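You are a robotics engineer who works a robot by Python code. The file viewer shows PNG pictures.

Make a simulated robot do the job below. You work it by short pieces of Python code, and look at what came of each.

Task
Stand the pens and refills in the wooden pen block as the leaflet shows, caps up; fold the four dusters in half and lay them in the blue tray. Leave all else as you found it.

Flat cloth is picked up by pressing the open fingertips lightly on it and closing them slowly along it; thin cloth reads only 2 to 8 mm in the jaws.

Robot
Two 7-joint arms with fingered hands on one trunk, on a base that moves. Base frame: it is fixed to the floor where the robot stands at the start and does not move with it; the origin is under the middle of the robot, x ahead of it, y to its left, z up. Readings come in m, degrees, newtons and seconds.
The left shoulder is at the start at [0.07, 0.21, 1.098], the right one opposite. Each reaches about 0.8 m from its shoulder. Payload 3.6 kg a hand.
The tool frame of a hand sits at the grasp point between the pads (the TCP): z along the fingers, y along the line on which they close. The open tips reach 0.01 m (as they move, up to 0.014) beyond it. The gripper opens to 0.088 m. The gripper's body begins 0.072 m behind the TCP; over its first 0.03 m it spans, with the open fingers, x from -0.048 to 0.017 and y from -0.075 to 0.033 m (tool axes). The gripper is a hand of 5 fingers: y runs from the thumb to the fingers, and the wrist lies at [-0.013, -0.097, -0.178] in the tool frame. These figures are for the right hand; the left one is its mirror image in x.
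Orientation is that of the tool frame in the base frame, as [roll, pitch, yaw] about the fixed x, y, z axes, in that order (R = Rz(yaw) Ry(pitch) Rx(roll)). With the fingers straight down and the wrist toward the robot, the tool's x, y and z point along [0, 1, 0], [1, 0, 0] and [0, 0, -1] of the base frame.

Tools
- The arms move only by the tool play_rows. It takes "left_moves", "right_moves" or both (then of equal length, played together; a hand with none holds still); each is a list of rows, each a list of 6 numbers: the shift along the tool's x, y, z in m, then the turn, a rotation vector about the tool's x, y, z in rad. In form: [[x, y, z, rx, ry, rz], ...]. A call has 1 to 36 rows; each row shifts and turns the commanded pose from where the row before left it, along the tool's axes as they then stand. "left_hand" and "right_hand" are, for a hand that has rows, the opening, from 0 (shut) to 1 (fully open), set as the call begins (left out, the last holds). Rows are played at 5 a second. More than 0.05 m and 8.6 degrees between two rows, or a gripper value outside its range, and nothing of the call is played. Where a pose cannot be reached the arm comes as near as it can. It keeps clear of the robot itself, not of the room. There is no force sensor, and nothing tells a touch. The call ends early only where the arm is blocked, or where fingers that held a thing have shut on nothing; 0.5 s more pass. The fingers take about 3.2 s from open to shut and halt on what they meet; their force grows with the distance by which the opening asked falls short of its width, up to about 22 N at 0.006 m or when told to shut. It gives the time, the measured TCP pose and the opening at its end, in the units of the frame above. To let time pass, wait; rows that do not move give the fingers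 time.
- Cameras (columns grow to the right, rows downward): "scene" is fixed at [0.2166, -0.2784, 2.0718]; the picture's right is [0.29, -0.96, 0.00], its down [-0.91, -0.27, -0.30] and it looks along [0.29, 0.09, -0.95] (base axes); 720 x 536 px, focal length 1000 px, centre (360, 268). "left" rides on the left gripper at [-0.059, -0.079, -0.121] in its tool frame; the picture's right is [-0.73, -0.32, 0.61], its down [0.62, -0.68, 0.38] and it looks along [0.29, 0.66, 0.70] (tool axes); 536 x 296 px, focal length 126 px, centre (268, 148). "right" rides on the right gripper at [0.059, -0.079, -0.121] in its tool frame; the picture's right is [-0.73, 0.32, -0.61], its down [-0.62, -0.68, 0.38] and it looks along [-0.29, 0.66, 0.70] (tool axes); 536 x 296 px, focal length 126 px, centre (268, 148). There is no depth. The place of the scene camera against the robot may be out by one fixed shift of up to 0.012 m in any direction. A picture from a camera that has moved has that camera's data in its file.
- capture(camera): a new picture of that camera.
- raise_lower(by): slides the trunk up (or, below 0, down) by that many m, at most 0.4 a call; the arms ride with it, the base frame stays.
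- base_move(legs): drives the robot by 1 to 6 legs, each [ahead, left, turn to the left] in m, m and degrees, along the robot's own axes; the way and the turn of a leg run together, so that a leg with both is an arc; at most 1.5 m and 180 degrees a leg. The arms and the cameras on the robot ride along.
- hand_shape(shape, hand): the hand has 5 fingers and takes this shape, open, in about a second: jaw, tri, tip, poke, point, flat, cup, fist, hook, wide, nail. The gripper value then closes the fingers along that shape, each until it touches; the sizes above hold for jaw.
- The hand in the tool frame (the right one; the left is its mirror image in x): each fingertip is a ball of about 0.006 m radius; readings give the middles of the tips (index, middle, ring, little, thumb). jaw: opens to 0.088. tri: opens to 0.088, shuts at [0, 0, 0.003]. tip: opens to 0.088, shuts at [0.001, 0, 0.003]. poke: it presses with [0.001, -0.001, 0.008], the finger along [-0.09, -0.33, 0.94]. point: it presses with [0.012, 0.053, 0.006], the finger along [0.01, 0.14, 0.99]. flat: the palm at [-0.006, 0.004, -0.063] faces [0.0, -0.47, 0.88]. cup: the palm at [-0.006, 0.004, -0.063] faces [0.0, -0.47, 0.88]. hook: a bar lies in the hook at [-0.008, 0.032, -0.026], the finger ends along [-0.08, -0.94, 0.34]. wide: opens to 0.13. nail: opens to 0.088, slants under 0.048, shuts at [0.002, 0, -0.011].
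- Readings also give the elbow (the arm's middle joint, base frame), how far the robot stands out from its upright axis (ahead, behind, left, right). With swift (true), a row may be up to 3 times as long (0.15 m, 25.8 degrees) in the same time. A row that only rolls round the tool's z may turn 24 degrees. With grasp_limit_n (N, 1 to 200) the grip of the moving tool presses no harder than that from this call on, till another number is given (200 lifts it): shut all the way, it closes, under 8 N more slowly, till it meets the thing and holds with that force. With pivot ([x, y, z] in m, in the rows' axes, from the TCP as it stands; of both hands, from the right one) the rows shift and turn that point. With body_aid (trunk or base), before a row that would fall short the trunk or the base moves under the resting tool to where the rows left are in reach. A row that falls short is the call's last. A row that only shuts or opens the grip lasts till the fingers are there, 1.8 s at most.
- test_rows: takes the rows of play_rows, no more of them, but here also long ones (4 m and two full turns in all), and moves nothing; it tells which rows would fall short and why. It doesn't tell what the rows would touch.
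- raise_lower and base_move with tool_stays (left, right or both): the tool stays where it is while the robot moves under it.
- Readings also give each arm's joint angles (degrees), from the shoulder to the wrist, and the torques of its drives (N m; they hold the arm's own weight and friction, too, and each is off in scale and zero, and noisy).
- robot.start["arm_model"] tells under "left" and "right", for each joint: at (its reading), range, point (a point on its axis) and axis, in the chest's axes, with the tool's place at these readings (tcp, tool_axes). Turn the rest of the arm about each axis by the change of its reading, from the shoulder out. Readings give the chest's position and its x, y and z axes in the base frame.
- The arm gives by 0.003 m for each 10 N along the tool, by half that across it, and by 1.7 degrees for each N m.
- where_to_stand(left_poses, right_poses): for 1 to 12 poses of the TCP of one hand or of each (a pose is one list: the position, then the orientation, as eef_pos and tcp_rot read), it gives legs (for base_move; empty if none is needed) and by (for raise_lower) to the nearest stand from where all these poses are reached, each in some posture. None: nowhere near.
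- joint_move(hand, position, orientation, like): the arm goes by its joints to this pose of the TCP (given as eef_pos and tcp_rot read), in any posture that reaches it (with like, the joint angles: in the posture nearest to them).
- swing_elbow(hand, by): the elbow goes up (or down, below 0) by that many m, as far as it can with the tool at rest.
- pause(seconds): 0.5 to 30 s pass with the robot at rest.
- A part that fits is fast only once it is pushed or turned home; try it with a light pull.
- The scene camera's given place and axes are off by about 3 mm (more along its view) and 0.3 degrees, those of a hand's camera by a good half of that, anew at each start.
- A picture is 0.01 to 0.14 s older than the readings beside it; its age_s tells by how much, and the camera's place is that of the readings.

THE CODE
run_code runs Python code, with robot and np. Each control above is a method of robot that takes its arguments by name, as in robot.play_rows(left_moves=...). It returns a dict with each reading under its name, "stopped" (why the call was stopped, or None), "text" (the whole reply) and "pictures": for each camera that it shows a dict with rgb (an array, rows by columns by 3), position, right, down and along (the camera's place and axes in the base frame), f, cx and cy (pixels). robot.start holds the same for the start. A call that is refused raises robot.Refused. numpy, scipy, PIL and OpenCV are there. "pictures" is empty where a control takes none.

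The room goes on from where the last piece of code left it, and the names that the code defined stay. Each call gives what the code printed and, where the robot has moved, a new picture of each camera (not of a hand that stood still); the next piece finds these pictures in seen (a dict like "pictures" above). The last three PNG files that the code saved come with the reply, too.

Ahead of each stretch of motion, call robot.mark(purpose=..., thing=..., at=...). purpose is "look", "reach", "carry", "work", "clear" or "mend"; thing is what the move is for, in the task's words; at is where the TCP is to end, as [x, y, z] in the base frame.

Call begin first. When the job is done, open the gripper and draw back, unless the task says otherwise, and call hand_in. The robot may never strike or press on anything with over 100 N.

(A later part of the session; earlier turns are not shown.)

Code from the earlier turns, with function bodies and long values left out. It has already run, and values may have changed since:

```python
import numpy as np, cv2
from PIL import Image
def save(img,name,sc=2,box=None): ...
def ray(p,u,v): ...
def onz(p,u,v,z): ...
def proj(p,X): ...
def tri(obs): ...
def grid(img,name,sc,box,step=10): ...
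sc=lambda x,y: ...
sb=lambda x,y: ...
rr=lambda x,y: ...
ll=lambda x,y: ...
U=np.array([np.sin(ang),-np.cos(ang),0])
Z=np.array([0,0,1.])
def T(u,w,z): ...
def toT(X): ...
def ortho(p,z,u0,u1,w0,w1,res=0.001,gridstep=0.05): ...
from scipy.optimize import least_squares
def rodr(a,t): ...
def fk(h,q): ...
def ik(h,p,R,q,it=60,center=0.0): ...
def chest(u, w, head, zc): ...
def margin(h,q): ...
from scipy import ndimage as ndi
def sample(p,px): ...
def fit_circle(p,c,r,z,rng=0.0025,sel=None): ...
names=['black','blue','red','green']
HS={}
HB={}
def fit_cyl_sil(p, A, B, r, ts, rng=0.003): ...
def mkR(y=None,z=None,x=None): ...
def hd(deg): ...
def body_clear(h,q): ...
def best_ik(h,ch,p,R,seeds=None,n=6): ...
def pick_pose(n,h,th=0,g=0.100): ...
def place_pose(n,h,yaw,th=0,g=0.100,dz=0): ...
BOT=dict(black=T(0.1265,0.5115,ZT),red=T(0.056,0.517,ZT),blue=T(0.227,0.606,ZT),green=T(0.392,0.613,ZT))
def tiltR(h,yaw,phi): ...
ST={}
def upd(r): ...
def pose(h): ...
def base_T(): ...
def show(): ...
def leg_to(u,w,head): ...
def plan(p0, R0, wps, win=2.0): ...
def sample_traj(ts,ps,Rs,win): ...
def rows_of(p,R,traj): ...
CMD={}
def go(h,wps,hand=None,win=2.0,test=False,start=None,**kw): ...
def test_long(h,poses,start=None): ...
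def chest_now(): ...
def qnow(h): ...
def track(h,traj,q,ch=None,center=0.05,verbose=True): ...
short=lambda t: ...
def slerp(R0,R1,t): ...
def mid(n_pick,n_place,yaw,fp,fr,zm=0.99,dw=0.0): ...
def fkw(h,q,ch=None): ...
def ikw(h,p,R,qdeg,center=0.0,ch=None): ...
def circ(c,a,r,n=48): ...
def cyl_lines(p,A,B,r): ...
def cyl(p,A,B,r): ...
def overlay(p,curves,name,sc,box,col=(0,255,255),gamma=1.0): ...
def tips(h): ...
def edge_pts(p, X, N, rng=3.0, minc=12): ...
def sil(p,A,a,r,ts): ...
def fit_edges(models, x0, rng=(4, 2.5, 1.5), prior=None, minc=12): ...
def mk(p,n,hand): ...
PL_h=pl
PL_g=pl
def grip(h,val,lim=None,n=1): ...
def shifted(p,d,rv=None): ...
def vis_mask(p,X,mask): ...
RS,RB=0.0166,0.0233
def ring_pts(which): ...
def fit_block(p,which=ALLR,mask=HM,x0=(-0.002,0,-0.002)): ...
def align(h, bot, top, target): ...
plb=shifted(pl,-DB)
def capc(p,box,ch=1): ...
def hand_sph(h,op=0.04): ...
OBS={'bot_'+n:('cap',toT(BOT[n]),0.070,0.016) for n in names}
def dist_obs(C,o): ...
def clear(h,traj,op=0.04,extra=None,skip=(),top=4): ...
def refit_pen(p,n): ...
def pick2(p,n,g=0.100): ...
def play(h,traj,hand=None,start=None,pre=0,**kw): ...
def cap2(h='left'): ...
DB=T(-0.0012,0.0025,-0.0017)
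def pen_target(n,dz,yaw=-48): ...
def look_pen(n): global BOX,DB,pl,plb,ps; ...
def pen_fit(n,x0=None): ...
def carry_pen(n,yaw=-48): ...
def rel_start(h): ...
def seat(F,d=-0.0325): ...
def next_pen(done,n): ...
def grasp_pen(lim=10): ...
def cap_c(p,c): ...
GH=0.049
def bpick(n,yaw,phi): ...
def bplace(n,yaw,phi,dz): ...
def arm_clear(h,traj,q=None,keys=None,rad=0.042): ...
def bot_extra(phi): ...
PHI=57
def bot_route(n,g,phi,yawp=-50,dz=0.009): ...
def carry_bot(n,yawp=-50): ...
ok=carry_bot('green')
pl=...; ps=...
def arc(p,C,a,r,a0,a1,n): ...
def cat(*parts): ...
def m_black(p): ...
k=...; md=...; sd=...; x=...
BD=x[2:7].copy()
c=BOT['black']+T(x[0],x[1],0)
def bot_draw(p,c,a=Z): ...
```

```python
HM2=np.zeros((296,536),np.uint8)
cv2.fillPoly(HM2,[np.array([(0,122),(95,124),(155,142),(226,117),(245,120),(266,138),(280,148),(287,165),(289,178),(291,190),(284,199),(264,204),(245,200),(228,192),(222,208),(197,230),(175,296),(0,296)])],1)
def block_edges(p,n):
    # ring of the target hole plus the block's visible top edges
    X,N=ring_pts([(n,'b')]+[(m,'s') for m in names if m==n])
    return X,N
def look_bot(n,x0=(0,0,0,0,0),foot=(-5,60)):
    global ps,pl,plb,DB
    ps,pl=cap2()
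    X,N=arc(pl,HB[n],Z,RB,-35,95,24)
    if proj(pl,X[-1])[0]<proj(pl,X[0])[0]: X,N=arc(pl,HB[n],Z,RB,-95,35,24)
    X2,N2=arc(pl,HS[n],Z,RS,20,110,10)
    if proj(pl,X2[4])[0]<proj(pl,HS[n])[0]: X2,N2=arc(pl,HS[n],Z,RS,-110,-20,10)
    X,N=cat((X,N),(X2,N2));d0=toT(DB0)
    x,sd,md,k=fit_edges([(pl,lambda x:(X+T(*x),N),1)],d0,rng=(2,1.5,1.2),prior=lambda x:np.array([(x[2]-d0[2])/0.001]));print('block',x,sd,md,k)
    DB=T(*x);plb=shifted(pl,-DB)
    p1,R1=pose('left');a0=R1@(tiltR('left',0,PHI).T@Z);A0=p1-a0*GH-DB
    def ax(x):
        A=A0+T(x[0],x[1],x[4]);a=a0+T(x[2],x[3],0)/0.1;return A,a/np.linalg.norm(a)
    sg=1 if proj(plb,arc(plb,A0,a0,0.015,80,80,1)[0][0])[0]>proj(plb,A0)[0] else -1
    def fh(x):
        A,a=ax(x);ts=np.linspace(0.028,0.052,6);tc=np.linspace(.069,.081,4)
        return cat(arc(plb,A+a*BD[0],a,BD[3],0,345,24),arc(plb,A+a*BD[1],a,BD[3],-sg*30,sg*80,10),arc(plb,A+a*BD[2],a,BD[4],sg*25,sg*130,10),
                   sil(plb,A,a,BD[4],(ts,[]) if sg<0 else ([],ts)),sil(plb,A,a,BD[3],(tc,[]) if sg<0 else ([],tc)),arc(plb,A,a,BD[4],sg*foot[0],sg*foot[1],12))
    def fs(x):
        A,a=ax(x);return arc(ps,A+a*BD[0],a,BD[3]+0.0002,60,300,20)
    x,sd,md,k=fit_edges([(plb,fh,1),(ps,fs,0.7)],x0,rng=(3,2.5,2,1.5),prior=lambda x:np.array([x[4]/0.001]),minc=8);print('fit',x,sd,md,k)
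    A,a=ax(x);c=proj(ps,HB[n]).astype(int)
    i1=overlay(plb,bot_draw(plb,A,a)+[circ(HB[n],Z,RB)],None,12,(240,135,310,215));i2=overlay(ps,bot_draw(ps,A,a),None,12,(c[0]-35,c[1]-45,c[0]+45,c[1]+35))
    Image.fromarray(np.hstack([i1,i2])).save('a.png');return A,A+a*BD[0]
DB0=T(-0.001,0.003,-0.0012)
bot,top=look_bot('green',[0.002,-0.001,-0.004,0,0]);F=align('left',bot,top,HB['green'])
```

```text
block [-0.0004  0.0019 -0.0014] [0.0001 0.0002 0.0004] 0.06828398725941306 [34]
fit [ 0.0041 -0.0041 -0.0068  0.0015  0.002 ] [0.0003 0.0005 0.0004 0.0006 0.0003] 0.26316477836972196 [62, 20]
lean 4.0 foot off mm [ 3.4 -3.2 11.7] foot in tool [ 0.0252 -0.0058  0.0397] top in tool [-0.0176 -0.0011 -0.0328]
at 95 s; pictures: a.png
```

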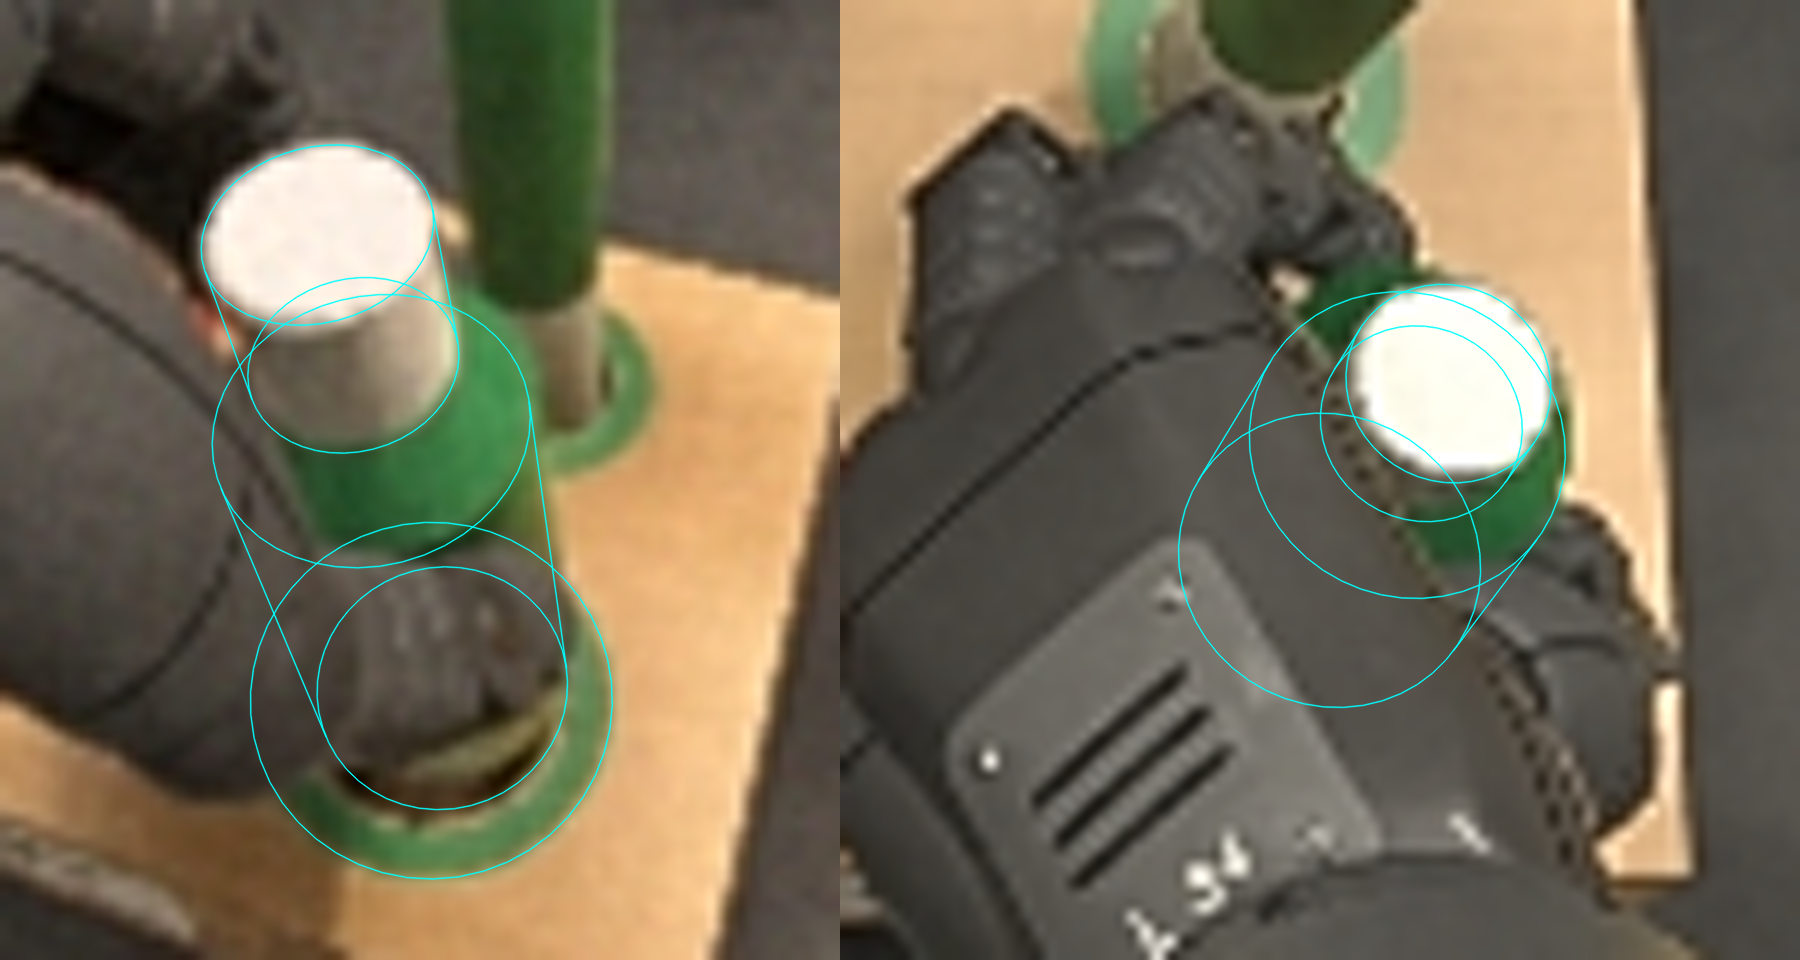

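```python
def edge_pts(p,X,N,rng=3.0,minc=12,pol=None):
    a=proj(p,X);b=proj(p,X+N*1e-4);n=b-a;n/=np.linalg.norm(n,axis=1)[:,None]
    s=np.linspace(-rng-1,rng+1,int((2*rng+2)*8)+1);t=np.c_[-n[:,1],n[:,0]]
    v=np.mean([sample(p,a[:,None]+s[None,:,None]*n[:,None]+k*t[:,None]) for k in(-.7,0,.7)],0)
    d=ndi.gaussian_filter1d(v,4,axis=1,order=1)*8;g=np.linalg.norm(d,axis=-1)
    if pol is not None: g=np.where((pol[:,None]*d.sum(-1))<0,0,g)
    g[:,:8]=0;g[:,-8:]=0;k=g.argmax(1);st=g[np.arange(len(k)),k];ok=(st>minc)&(k>8)&(k<len(s)-9)
    return a+s[k][:,None]*n,n,ok
def fit_edges(models,x0,rng=(4,2.5,1.5),prior=None,minc=12):
    x=np.array(x0,float)
    for rg in rng:
        ms=[]
        for p,f,w in models:
            o=f(x);ms.append(edge_pts(p,o[0],o[1],rg,minc,o[2] if len(o)>2 else None))
        def res(x):
            o=[w*((proj(p,f(x)[0])-m)*n).sum(1)[ok] for (p,f,w),(m,n,ok) in zip(models,ms)]
            if prior is not None:o.append(prior(x))
            return np.concatenate(o)
        s=least_squares(res,x,loss='cauchy',f_scale=0.5,x_scale=1e-3);x=s.x
    cov=np.linalg.pinv(s.jac.T@s.jac)*0.3**2
    return x,np.sqrt(np.diag(cov)),np.median(np.abs(s.fun)),[int(m[2].sum()) for m in ms]
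def catp(*parts): return np.vstack([p[0][0] for p in parts]),np.vstack([p[0][1] for p in parts]),np.concatenate([np.full(len(p[0][0]),p[1]) for p in parts])
def fit_bot(n,x0=(0,0,0,0,0),foot=(-5,50),footpol=-1,rng=(3,2.5,2,1.5)):
    p1,R1=pose('left');a0=R1@(tiltR('left',0,PHI).T@Z);A0=p1-a0*GH-DB
    def ax(x):
        A=A0+T(x[0],x[1],x[4]);a=a0+T(x[2],x[3],0)/0.1;return A,a/np.linalg.norm(a)
    sg=1 if proj(plb,arc(plb,A0,a0,0.015,80,80,1)[0][0])[0]>proj(plb,A0)[0] else -1
    def fh(x):
        A,a=ax(x);ts=np.linspace(0.028,0.052,6);tc=np.linspace(.069,.081,4)
        parts=[(arc(plb,A+a*BD[0],a,BD[3],0,345,24),-1),(arc(plb,A+a*BD[1],a,BD[3],-sg*30,sg*80,10),-1),(arc(plb,A+a*BD[2],a,BD[4],sg*25,sg*130,10),0),
                   (sil(plb,A,a,BD[4],(ts,[]) if sg<0 else ([],ts)),0),(sil(plb,A,a,BD[3],(tc,[]) if sg<0 else ([],tc)),-1)]
        if foot: parts.append((arc(plb,A,a,BD[4],sg*foot[0],sg*foot[1],12),footpol))
        return catp(*parts)
    def fs(x):
        A,a=ax(x);return catp((arc(ps,A+a*BD[0],a,BD[3]-0.0002,0,345,24),-1),(arc(ps,A+a*BD[2],a,BD[4],100,260,12),0))
    x,sd,md,k=fit_edges([(plb,fh,1),(ps,fs,0.7)],x0,rng=rng,prior=lambda x:np.array([x[4]/0.0007]),minc=8);print('fit',x,sd,md,k)
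    A,a=ax(x);c=proj(ps,HB[n]).astype(int)
    i1=overlay(plb,bot_draw(plb,A,a)+[circ(HB[n],Z,RB)],None,12,(240,135,310,215));i2=overlay(ps,bot_draw(ps,A,a),None,12,(c[0]-35,c[1]-45,c[0]+45,c[1]+35))
    Image.fromarray(np.hstack([i1,i2])).save('a.png');return A,A+a*BD[0]
bot,top=fit_bot('green',[0.003,0,-0.005,-0.002,0]);F=align('left',bot,top,HB['green'])
```

```text
fit [ 0.0034 -0.0001 -0.0059 -0.0032  0.0019] [0.0003 0.0003 0.0004 0.0004 0.0002] 0.2160360093330869 [62, 35]
lean 3.7 foot off mm [ 2.8  0.9 11.6] foot in tool [ 0.0235 -0.0023  0.0409] top in tool [-0.0177 -0.0011 -0.0328]
at 95 s; pictures: a.png
```

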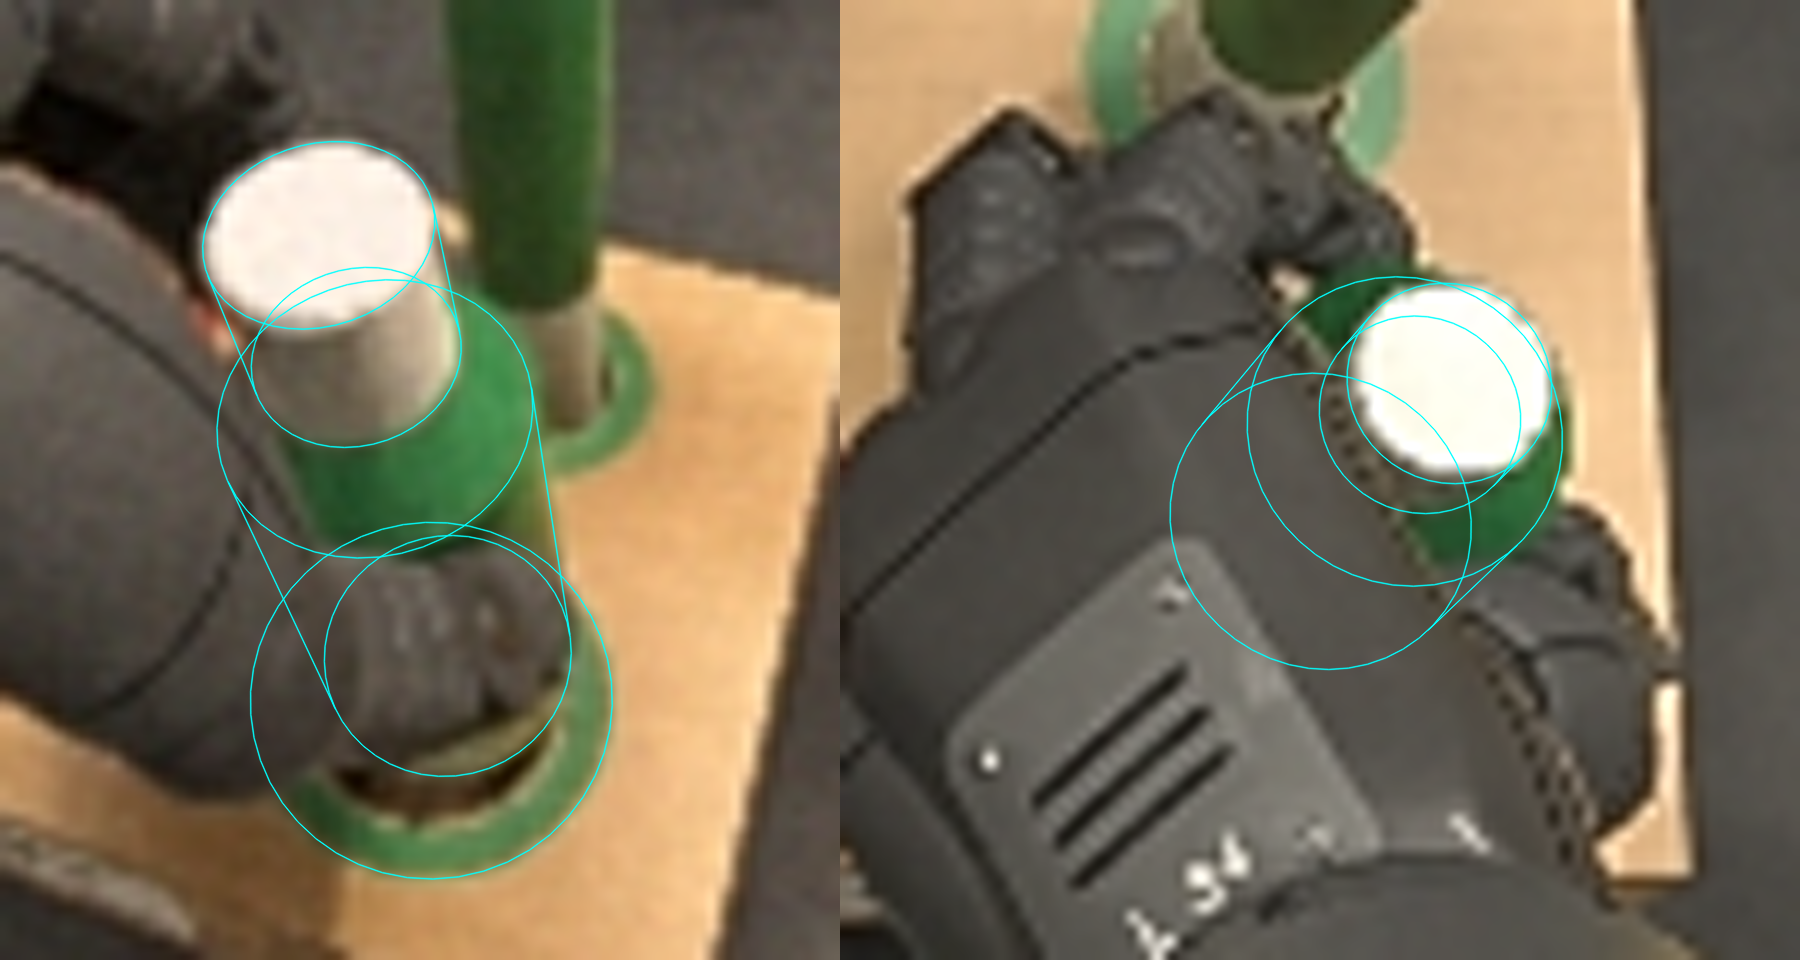

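```python
def look_only(n):
    global ps,pl,plb
    ps,pl=cap2();plb=shifted(pl,-DB)
r=play('left',[F(0.007),F(0.003),F(0.0),F(-0.005)]);print(ST['left_joint torques'],ST['left_fingertips'])
look_only('green');b2,t2=fit_bot('green',[0.003,0,-0.005,-0.003,0.001],foot=None);F2=align('left',b2,t2,HB['green'])
```

```text
4 rows; stopped None err mm [-0.2 -0.2  0.2] deg 0.41 open 0.0238 q [-20.1, 24.7, -30.3, 130.6, -25.1, -68.1, 92.5]
[1.55, 1.67, 1.9, 6.05, -0.52, 0.51, -0.07] [[-0.0084, 0.0151, 0.0032], [0.0064, 0.0178, 0.0033], [0.021, -0.0036, -0.055], [0.0313, -0.0035, -0.0586], [-0.0005, -0.0215, 0.0018]]
fit [ 0.002  -0.0007 -0.0029 -0.0021  0.0018] [0.0004 0.0007 0.0006 0.0009 0.0003] 0.18072082773292922 [51, 31]
lean 1.8 foot off mm [-1.8 -0.5 -4.7] foot in tool [ 0.0248 -0.0018  0.04  ] top in tool [-0.0186 -0.0016 -0.0324]
at 96 s; pictures: scene, left, a.png
```

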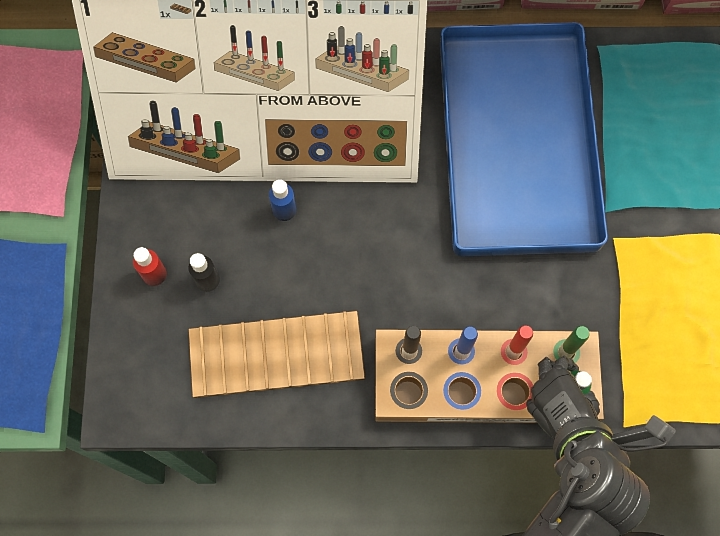

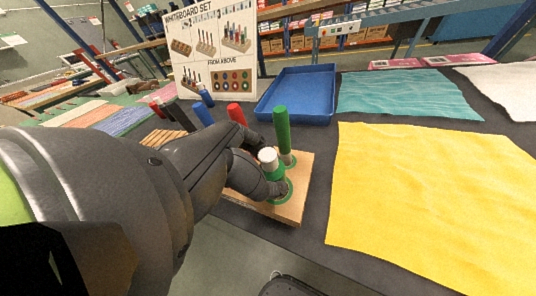

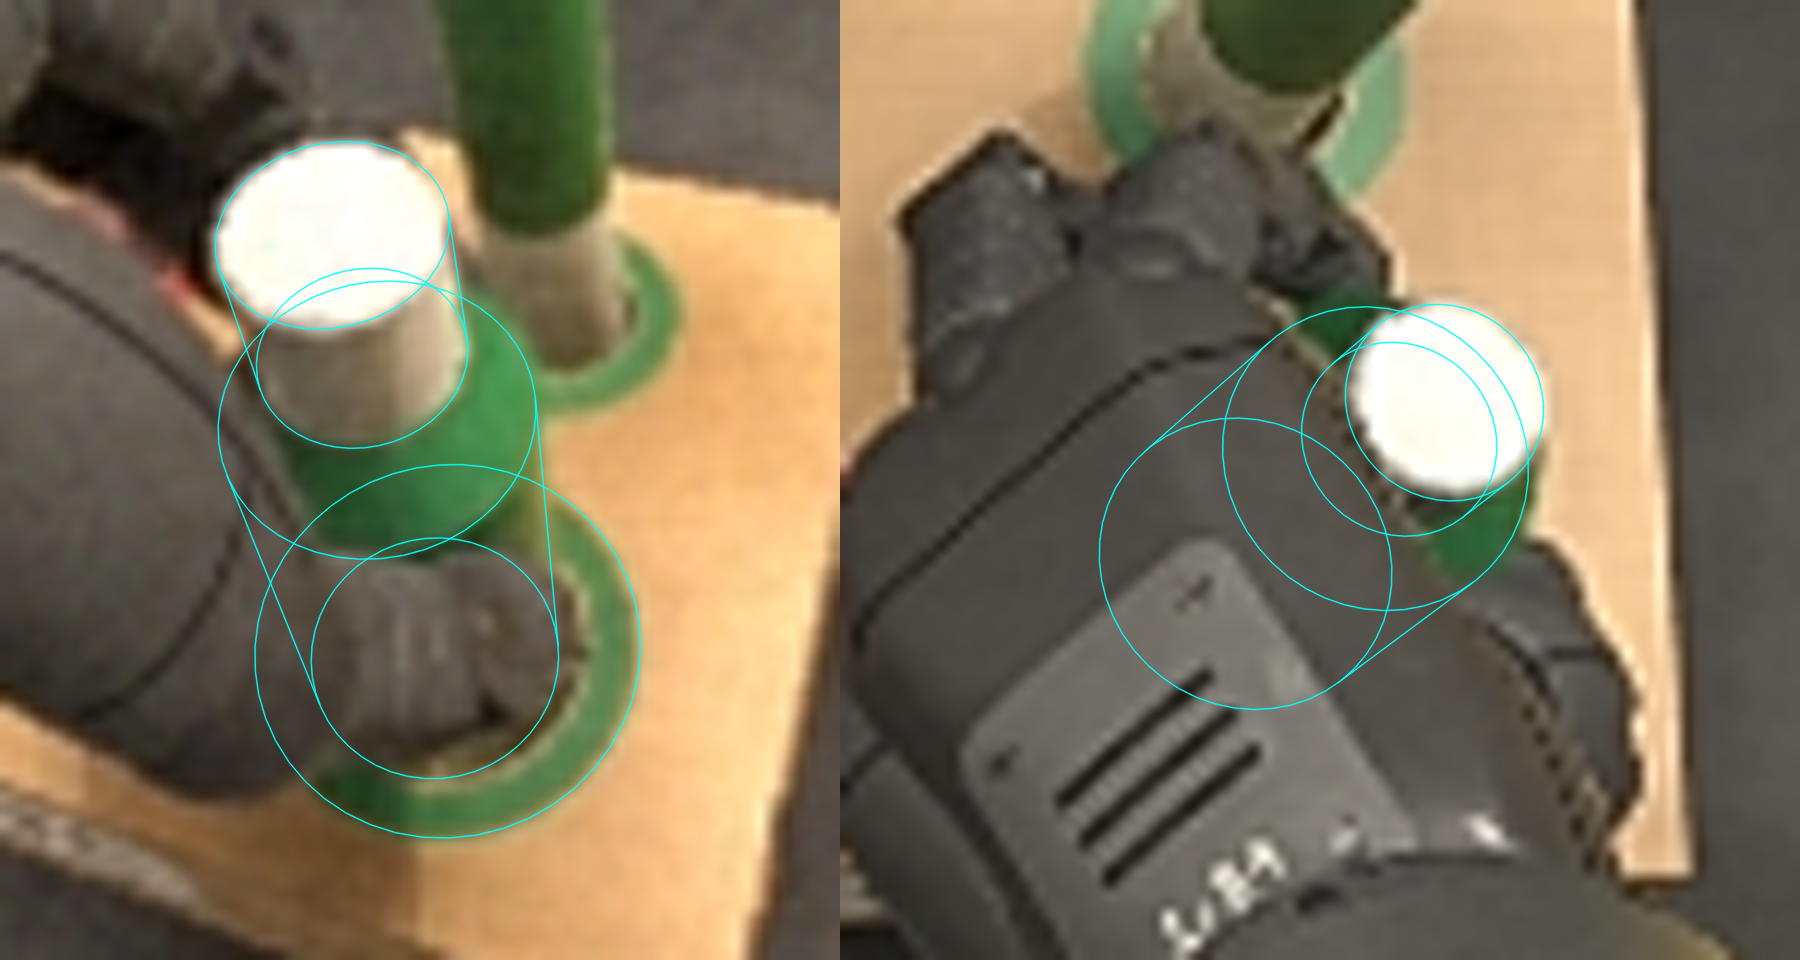

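```python
def blend(F,F2,t=0.5): return lambda d:(F(d)[0]*(1-t)+F2(d)[0]*t,slerp(F(d)[1],F2(d)[1],t))
seat(blend(F,F2),-0.0315);print(ST['left_fingertips'])
look_only('green');b3,t3=fit_bot('green',[0.002,0,-0.003,-0.002,0.001],foot=None);print(toT(b3-HB['green']),toT(t3-HB['green']))
```

```text
5 rows; stopped None err mm [-0.3 -0.2  0.2] deg 0.14 open 0.0239 q [-20.6, 24.9, -30.5, 125.6, -25.9, -62.9, 95.8]
[1.18, 2.52, 1.76, 5.75, -0.4, 0.34, -0.09] [0.5868 0.3557 0.8569]
[[-0.0087, 0.0149, 0.0041], [0.0064, 0.0178, 0.0033], [0.021, -0.0036, -0.055], [0.0313, -0.0035, -0.0586], [-0.0007, -0.0213, 0.0016]]
fit [ 0.004   0.0006 -0.0051 -0.0033  0.0022] [0.0005 0.0007 0.0006 0.0009 0.0003] 0.23994294167125707 [51, 32]
[ 0.001   0.0008 -0.0309] [0.0003 0.0002 0.0534]
at 98 s; pictures: scene, left, a.png
```

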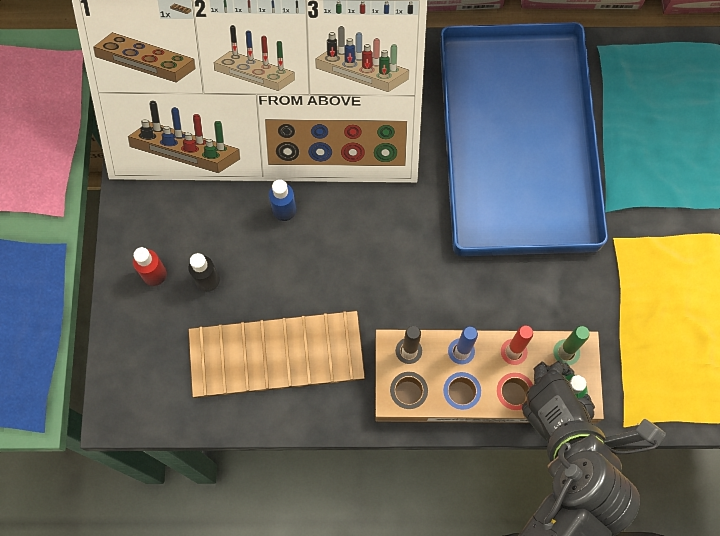

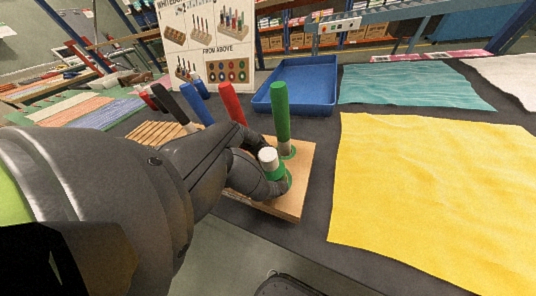

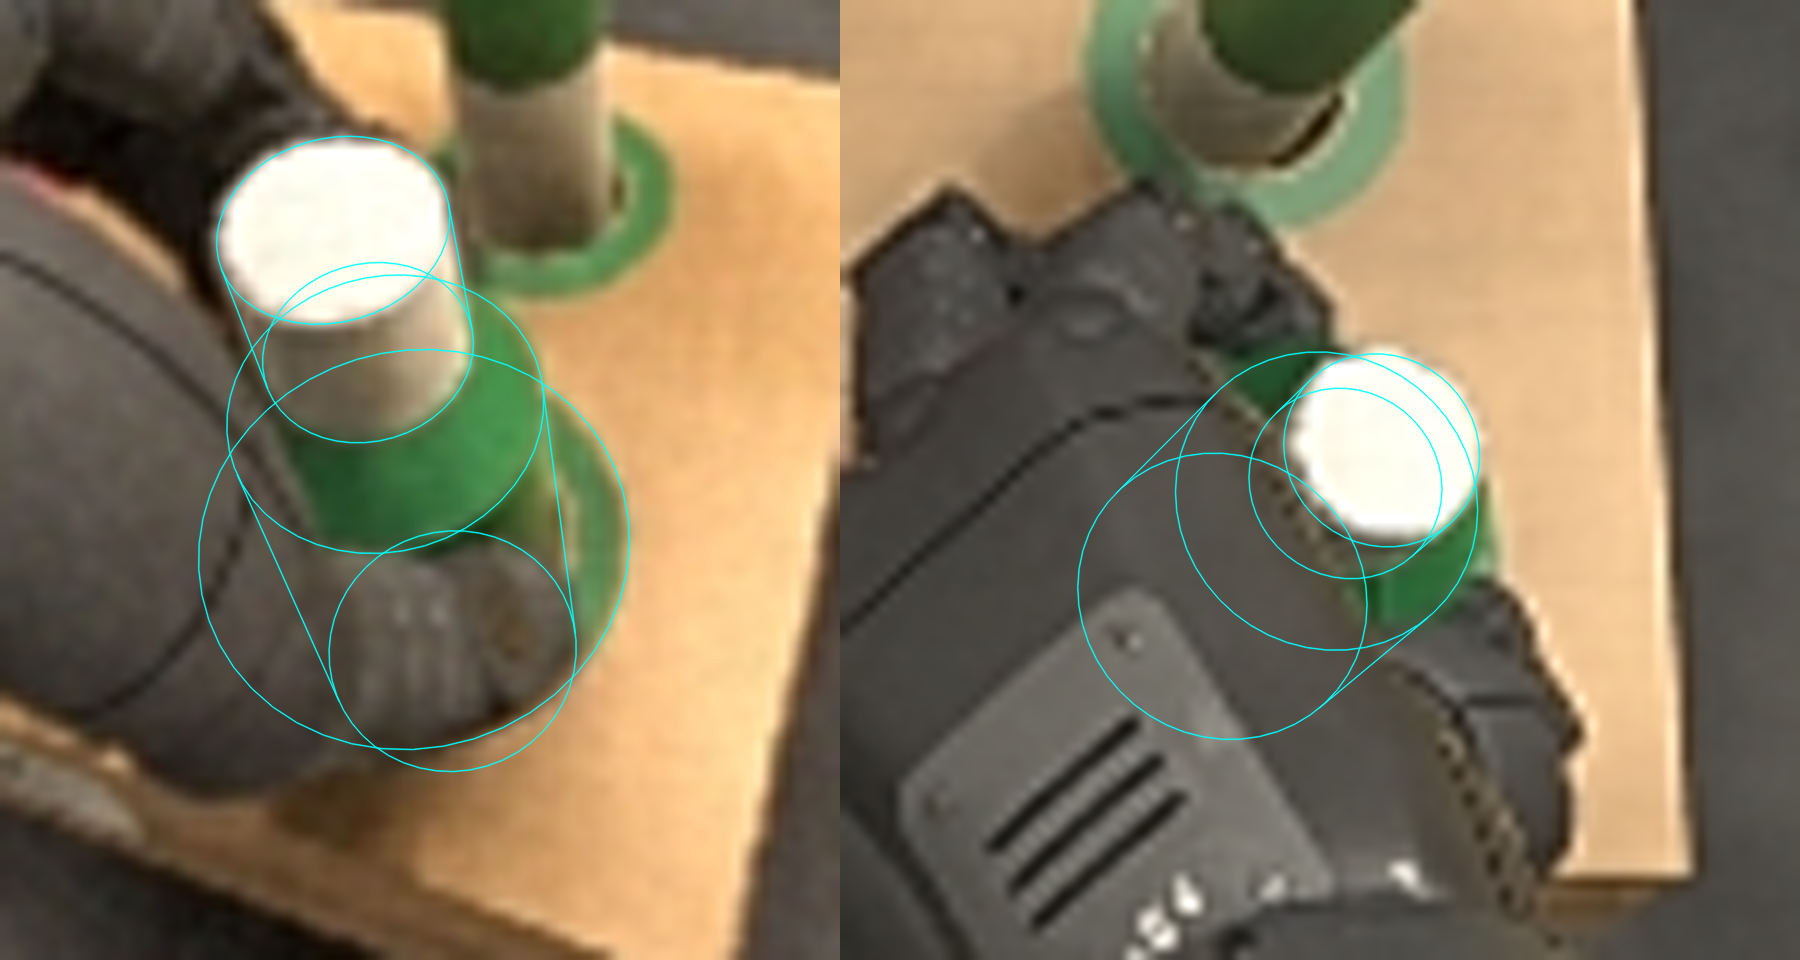

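```python
def next_bot(done,n,yaws):
    OBS['seat_'+done]=('cap',toT(HB[done]+DB)-[0,0,0.03],0.072,0.0125)
    p0,R0=CMD['left'];fw=R0[:,2]*[1,1,0];fw/=np.linalg.norm(fw)
    back=p0+Z*0.045-fw*0.022;w1=[(back,R0,0.018)]
    for yaw in yaws:
        g=bpick(n,yaw,PHI)
        w2=[(T(0.30,0.335,0.93),slerp(R0,g[1],0.3)),(g[0]+Z*0.07-hd(yaw)*0.025,g[1]),(g[0]+Z*0.02-hd(yaw)*0.005,g[1],0.025),(*g,0.012)]
        tr=plan(p0,R0,w1+w2);t=short(go('left',w1+w2,test=True));c=clear('left',tr[1:],0.048,skip=('table','block'));a=arm_clear('left',tr)[0];print(yaw,t[:150],c,a)
        if t.startswith('every') and c[0][0]>0.003 and a[0]>0.008: break
    else: return False
    robot.mark(purpose='clear',thing=done+' refill',at=back.tolist())
    play('left',plan(p0,R0,w1,1.5),hand=0.045/0.088,pre=4,start=CMD['left'])
    robot.mark(purpose='reach',thing=n+' refill',at=g[0].tolist())
    t=short(go('left',w2,test=True))
    if not t.startswith('every'): print(t);return False
    go('left',w2,hand=0.05/0.088);ps,pl=cap2()
    overlay(pl,bot_draw(pl,BOT[n])+tips('left'),'a.png',9,(220,120,320,220),gamma=0.7);return True
BOT['black']=BOT['black']+T(-0.0002,-0.0003,0)
print(next_bot('green','red',(-20,-15,-10,-5)))
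```

```text
-20 every row is in reach [(0.005, 'bot_red', 19, 2), (0.008, 'seat_green', 0, 2), (0.013, 'bot_black', 20, 5), (0.015, 'pen_green', 0, 0)] (0.117, 'bot_black', 21)
9 rows; stopped None err mm [-0.5 -0.4 -0.1] deg 0.04 open 0.0444 q [-23.5, 29.0, -27.7, 136.3, -22.0, -69.0, 93.3]
19 rows; stopped None err mm [-0.2 -0.7 -1.2] deg 0.25 open 0.0507 q [28.1, 50.4, -22.1, 32.6, 60.9, -20.0, 46.6]
True
at 106 s; pictures: scene, left, a.png
```

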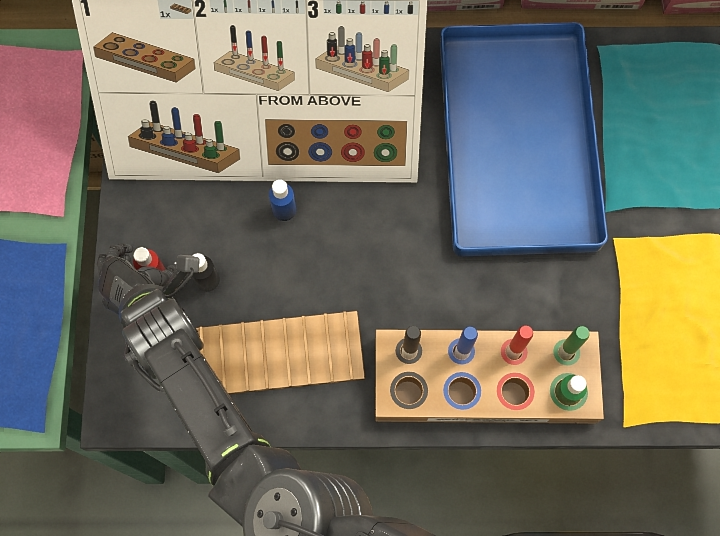

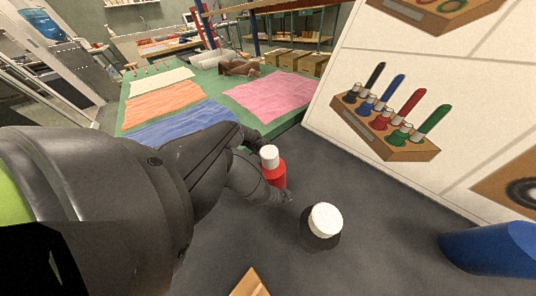

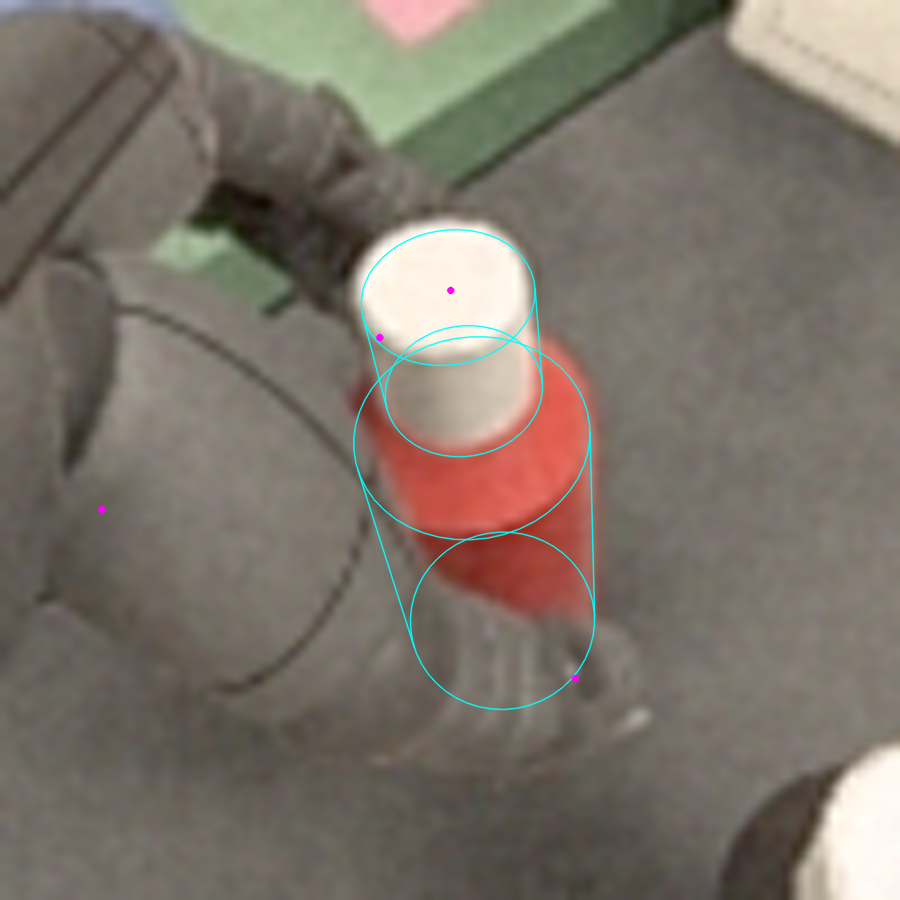

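```python
_br=bot_route
def bot_route(n,g,phi,yawp=-50,dz=0.009):
    w=_br(n,g,phi,yawp,dz)
    if n=='red': w.insert(1,(T(0.075,0.45,0.91),g[1],0.035))
    return w
def look_bot(n,x0=(0.002,0,-0.004,-0.002,0.001)):
    global ps,pl,plb,DB
    ps,pl=cap2()
    X,N=arc(pl,HB[n],Z,RB,-35,95,24)
    if proj(pl,X[-1])[0]<proj(pl,X[0])[0]: X,N=arc(pl,HB[n],Z,RB,-95,35,24)
    X2,N2=arc(pl,HS[n],Z,RS,20,110,10)
    if proj(pl,X2[4])[0]<proj(pl,HS[n])[0]: X2,N2=arc(pl,HS[n],Z,RS,-110,-20,10)
    X,N=cat((X,N),(X2,N2));d0=toT(DB0)
    x,sd,md,k=fit_edges([(pl,lambda x:(X+T(*x),N),1)],d0,rng=(2,1.5,1.2),prior=lambda x:np.array([(x[2]-d0[2])/0.001]));print('block',x,sd,md,k)
    DB=T(*x);plb=shifted(pl,-DB);save(pl['rgb'],'b.png',12,(240,135,310,215))
    return fit_bot(n,x0)
DB0=T(-0.0005,0.002,-0.0014)
grip('left',0,9)
ok=0.02<ST['left_opening']<0.033 and carry_bot('red');print(ok,ST['left_fingertips'])
if ok: bot,top=look_bot('red');F=align('left',bot,top,HB['red'])
```

```text
grip None 108.3 0.0222 [[-0.0083, 0.015, 0.0043], [0.0069, 0.0182, 0.0038], [0.0209, -0.0058, -0.0506], [0.0304, -0.007, -0.0548], [0.0004, -0.0213, 0.0029]]
every row is in reach [(0.009, 'block', 18, 22), (0.013, 'pen_red', 18, 0), (0.021, 'bot_black', 0, 5)] (0.119, 'bot_black', 0)
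19 rows; stopped None err mm [1.2 1.4 1.9] deg 0.13 open 0.0235 q [-28.3, 31.0, -14.6, 135.0, -11.3, -59.1, 89.4]
True [[-0.0074, 0.0135, 0.003], [0.0066, 0.0173, 0.0029], [0.0218, -0.0041, -0.0555], [0.0309, -0.0052, -0.0593], [-0.0004, -0.0213, 0.0025]]
block [-0.0004  0.0024 -0.0015] [0.0001 0.0002 0.0003] 0.16749336933022058 [34]
fit [ 0.0028 -0.0001 -0.0054 -0.0025  0.003 ] [0.0003 0.0003 0.0004 0.0004 0.0002] 0.22245292588780363 [63, 35]
lean 3.4 foot off mm [ 4.1  0.8 14.1] foot in tool [ 0.0233 -0.0019  0.0397] top in tool [-0.0185 -0.0006 -0.0336]
at 113 s; pictures: scene, left, b.png, a.png
```

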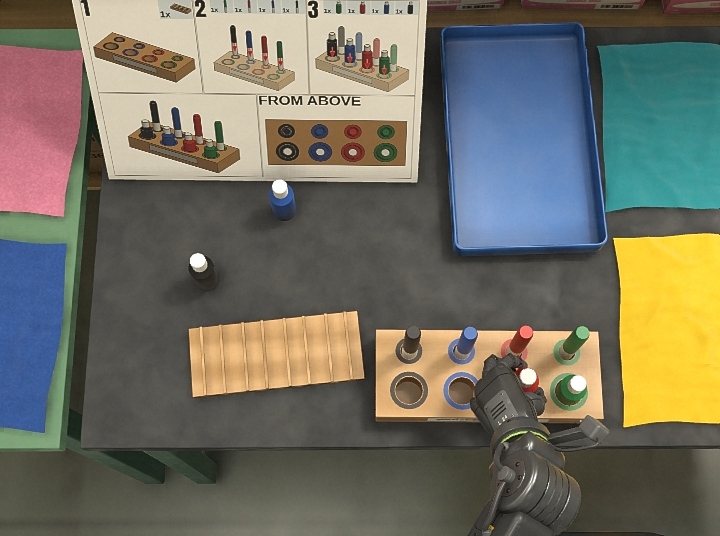

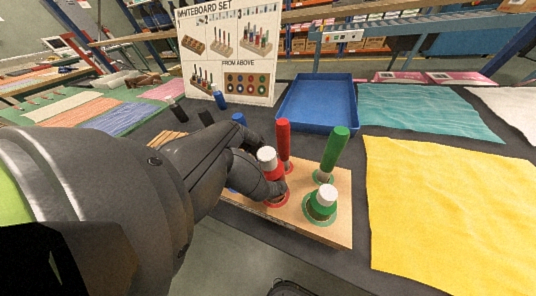

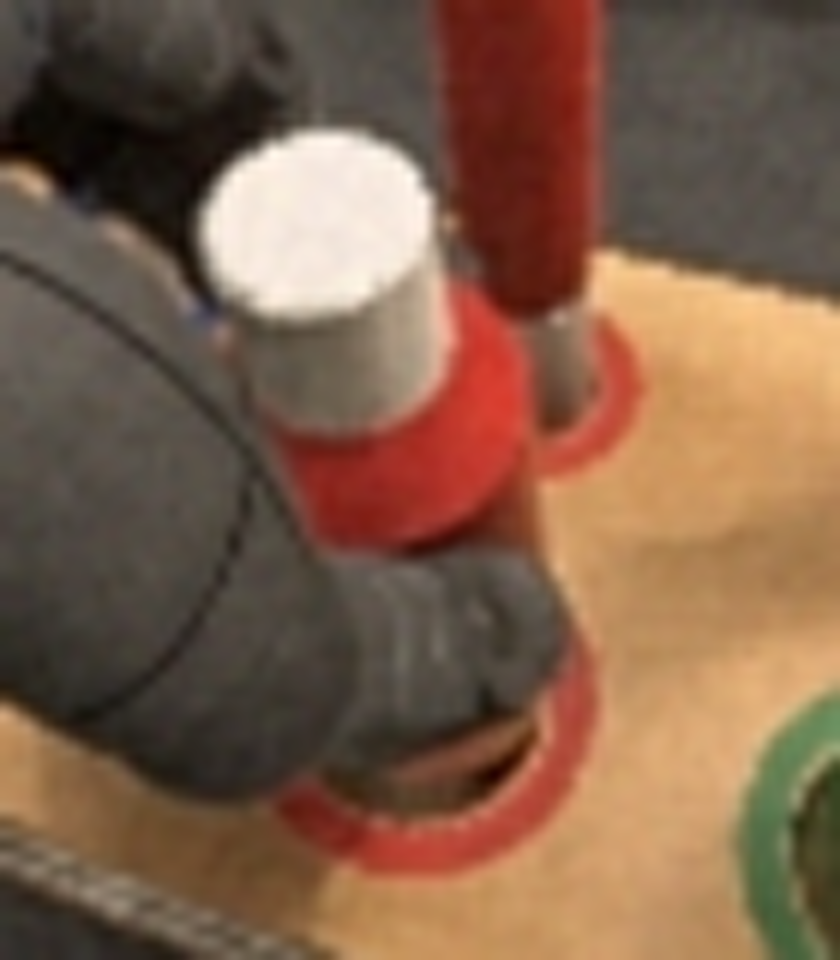

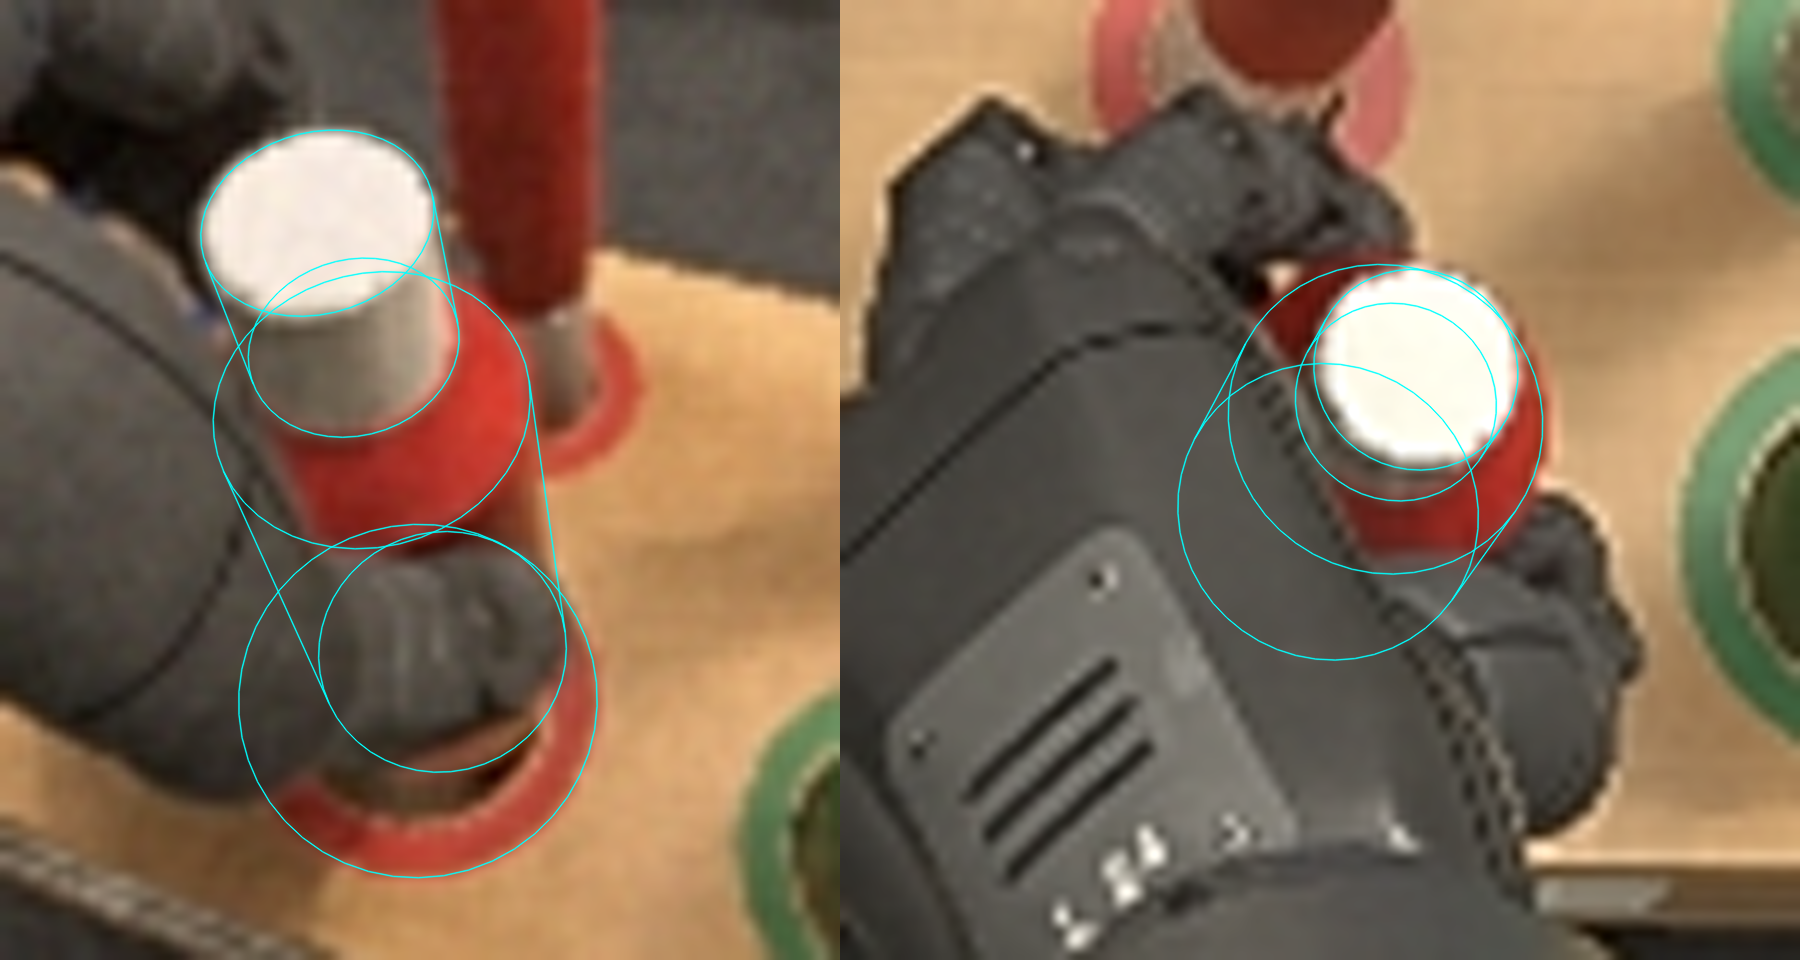

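```python
F=align('left',bot-U*0.0006,top,HB['red'])
r=play('left',[F(0.008),F(0.003),F(0.0),F(-0.005)]);print(ST['left_joint torques'],ST['left_fingertips'])
look_only('red');b2,t2=fit_bot('red',[0.003,0,-0.005,-0.003,0.002],foot=None);F2=align('left',b2,t2,HB['red'])
```

```text
lean 3.1 foot off mm [ 3.5  0.8 14.1] foot in tool [ 0.0237 -0.0015  0.0394] top in tool [-0.0185 -0.0006 -0.0336]
4 rows; stopped None err mm [-0.3 -0.2 -0.6] deg 0.38 open 0.0235 q [-27.6, 29.6, -16.1, 131.7, -14.1, -58.6, 88.6]
[1.22, 4.02, 2.73, 5.9, -0.34, 0.55, -0.03] [[-0.0074, 0.0135, 0.003], [0.0066, 0.0173, 0.0029], [0.0218, -0.0041, -0.0555], [0.0309, -0.0052, -0.0593], [-0.0004, -0.0213, 0.0025]]
fit [ 0.0023 -0.0011 -0.0046 -0.0014  0.0028] [0.0004 0.0007 0.0006 0.0009 0.0002] 0.20614877823662459 [52, 33]
lean 0.4 foot off mm [-0.2 -1.  -5.7] foot in tool [ 0.0244 -0.0023  0.0391] top in tool [-0.0184 -0.0007 -0.0336]
at 115 s; pictures: scene, left, a.png
```

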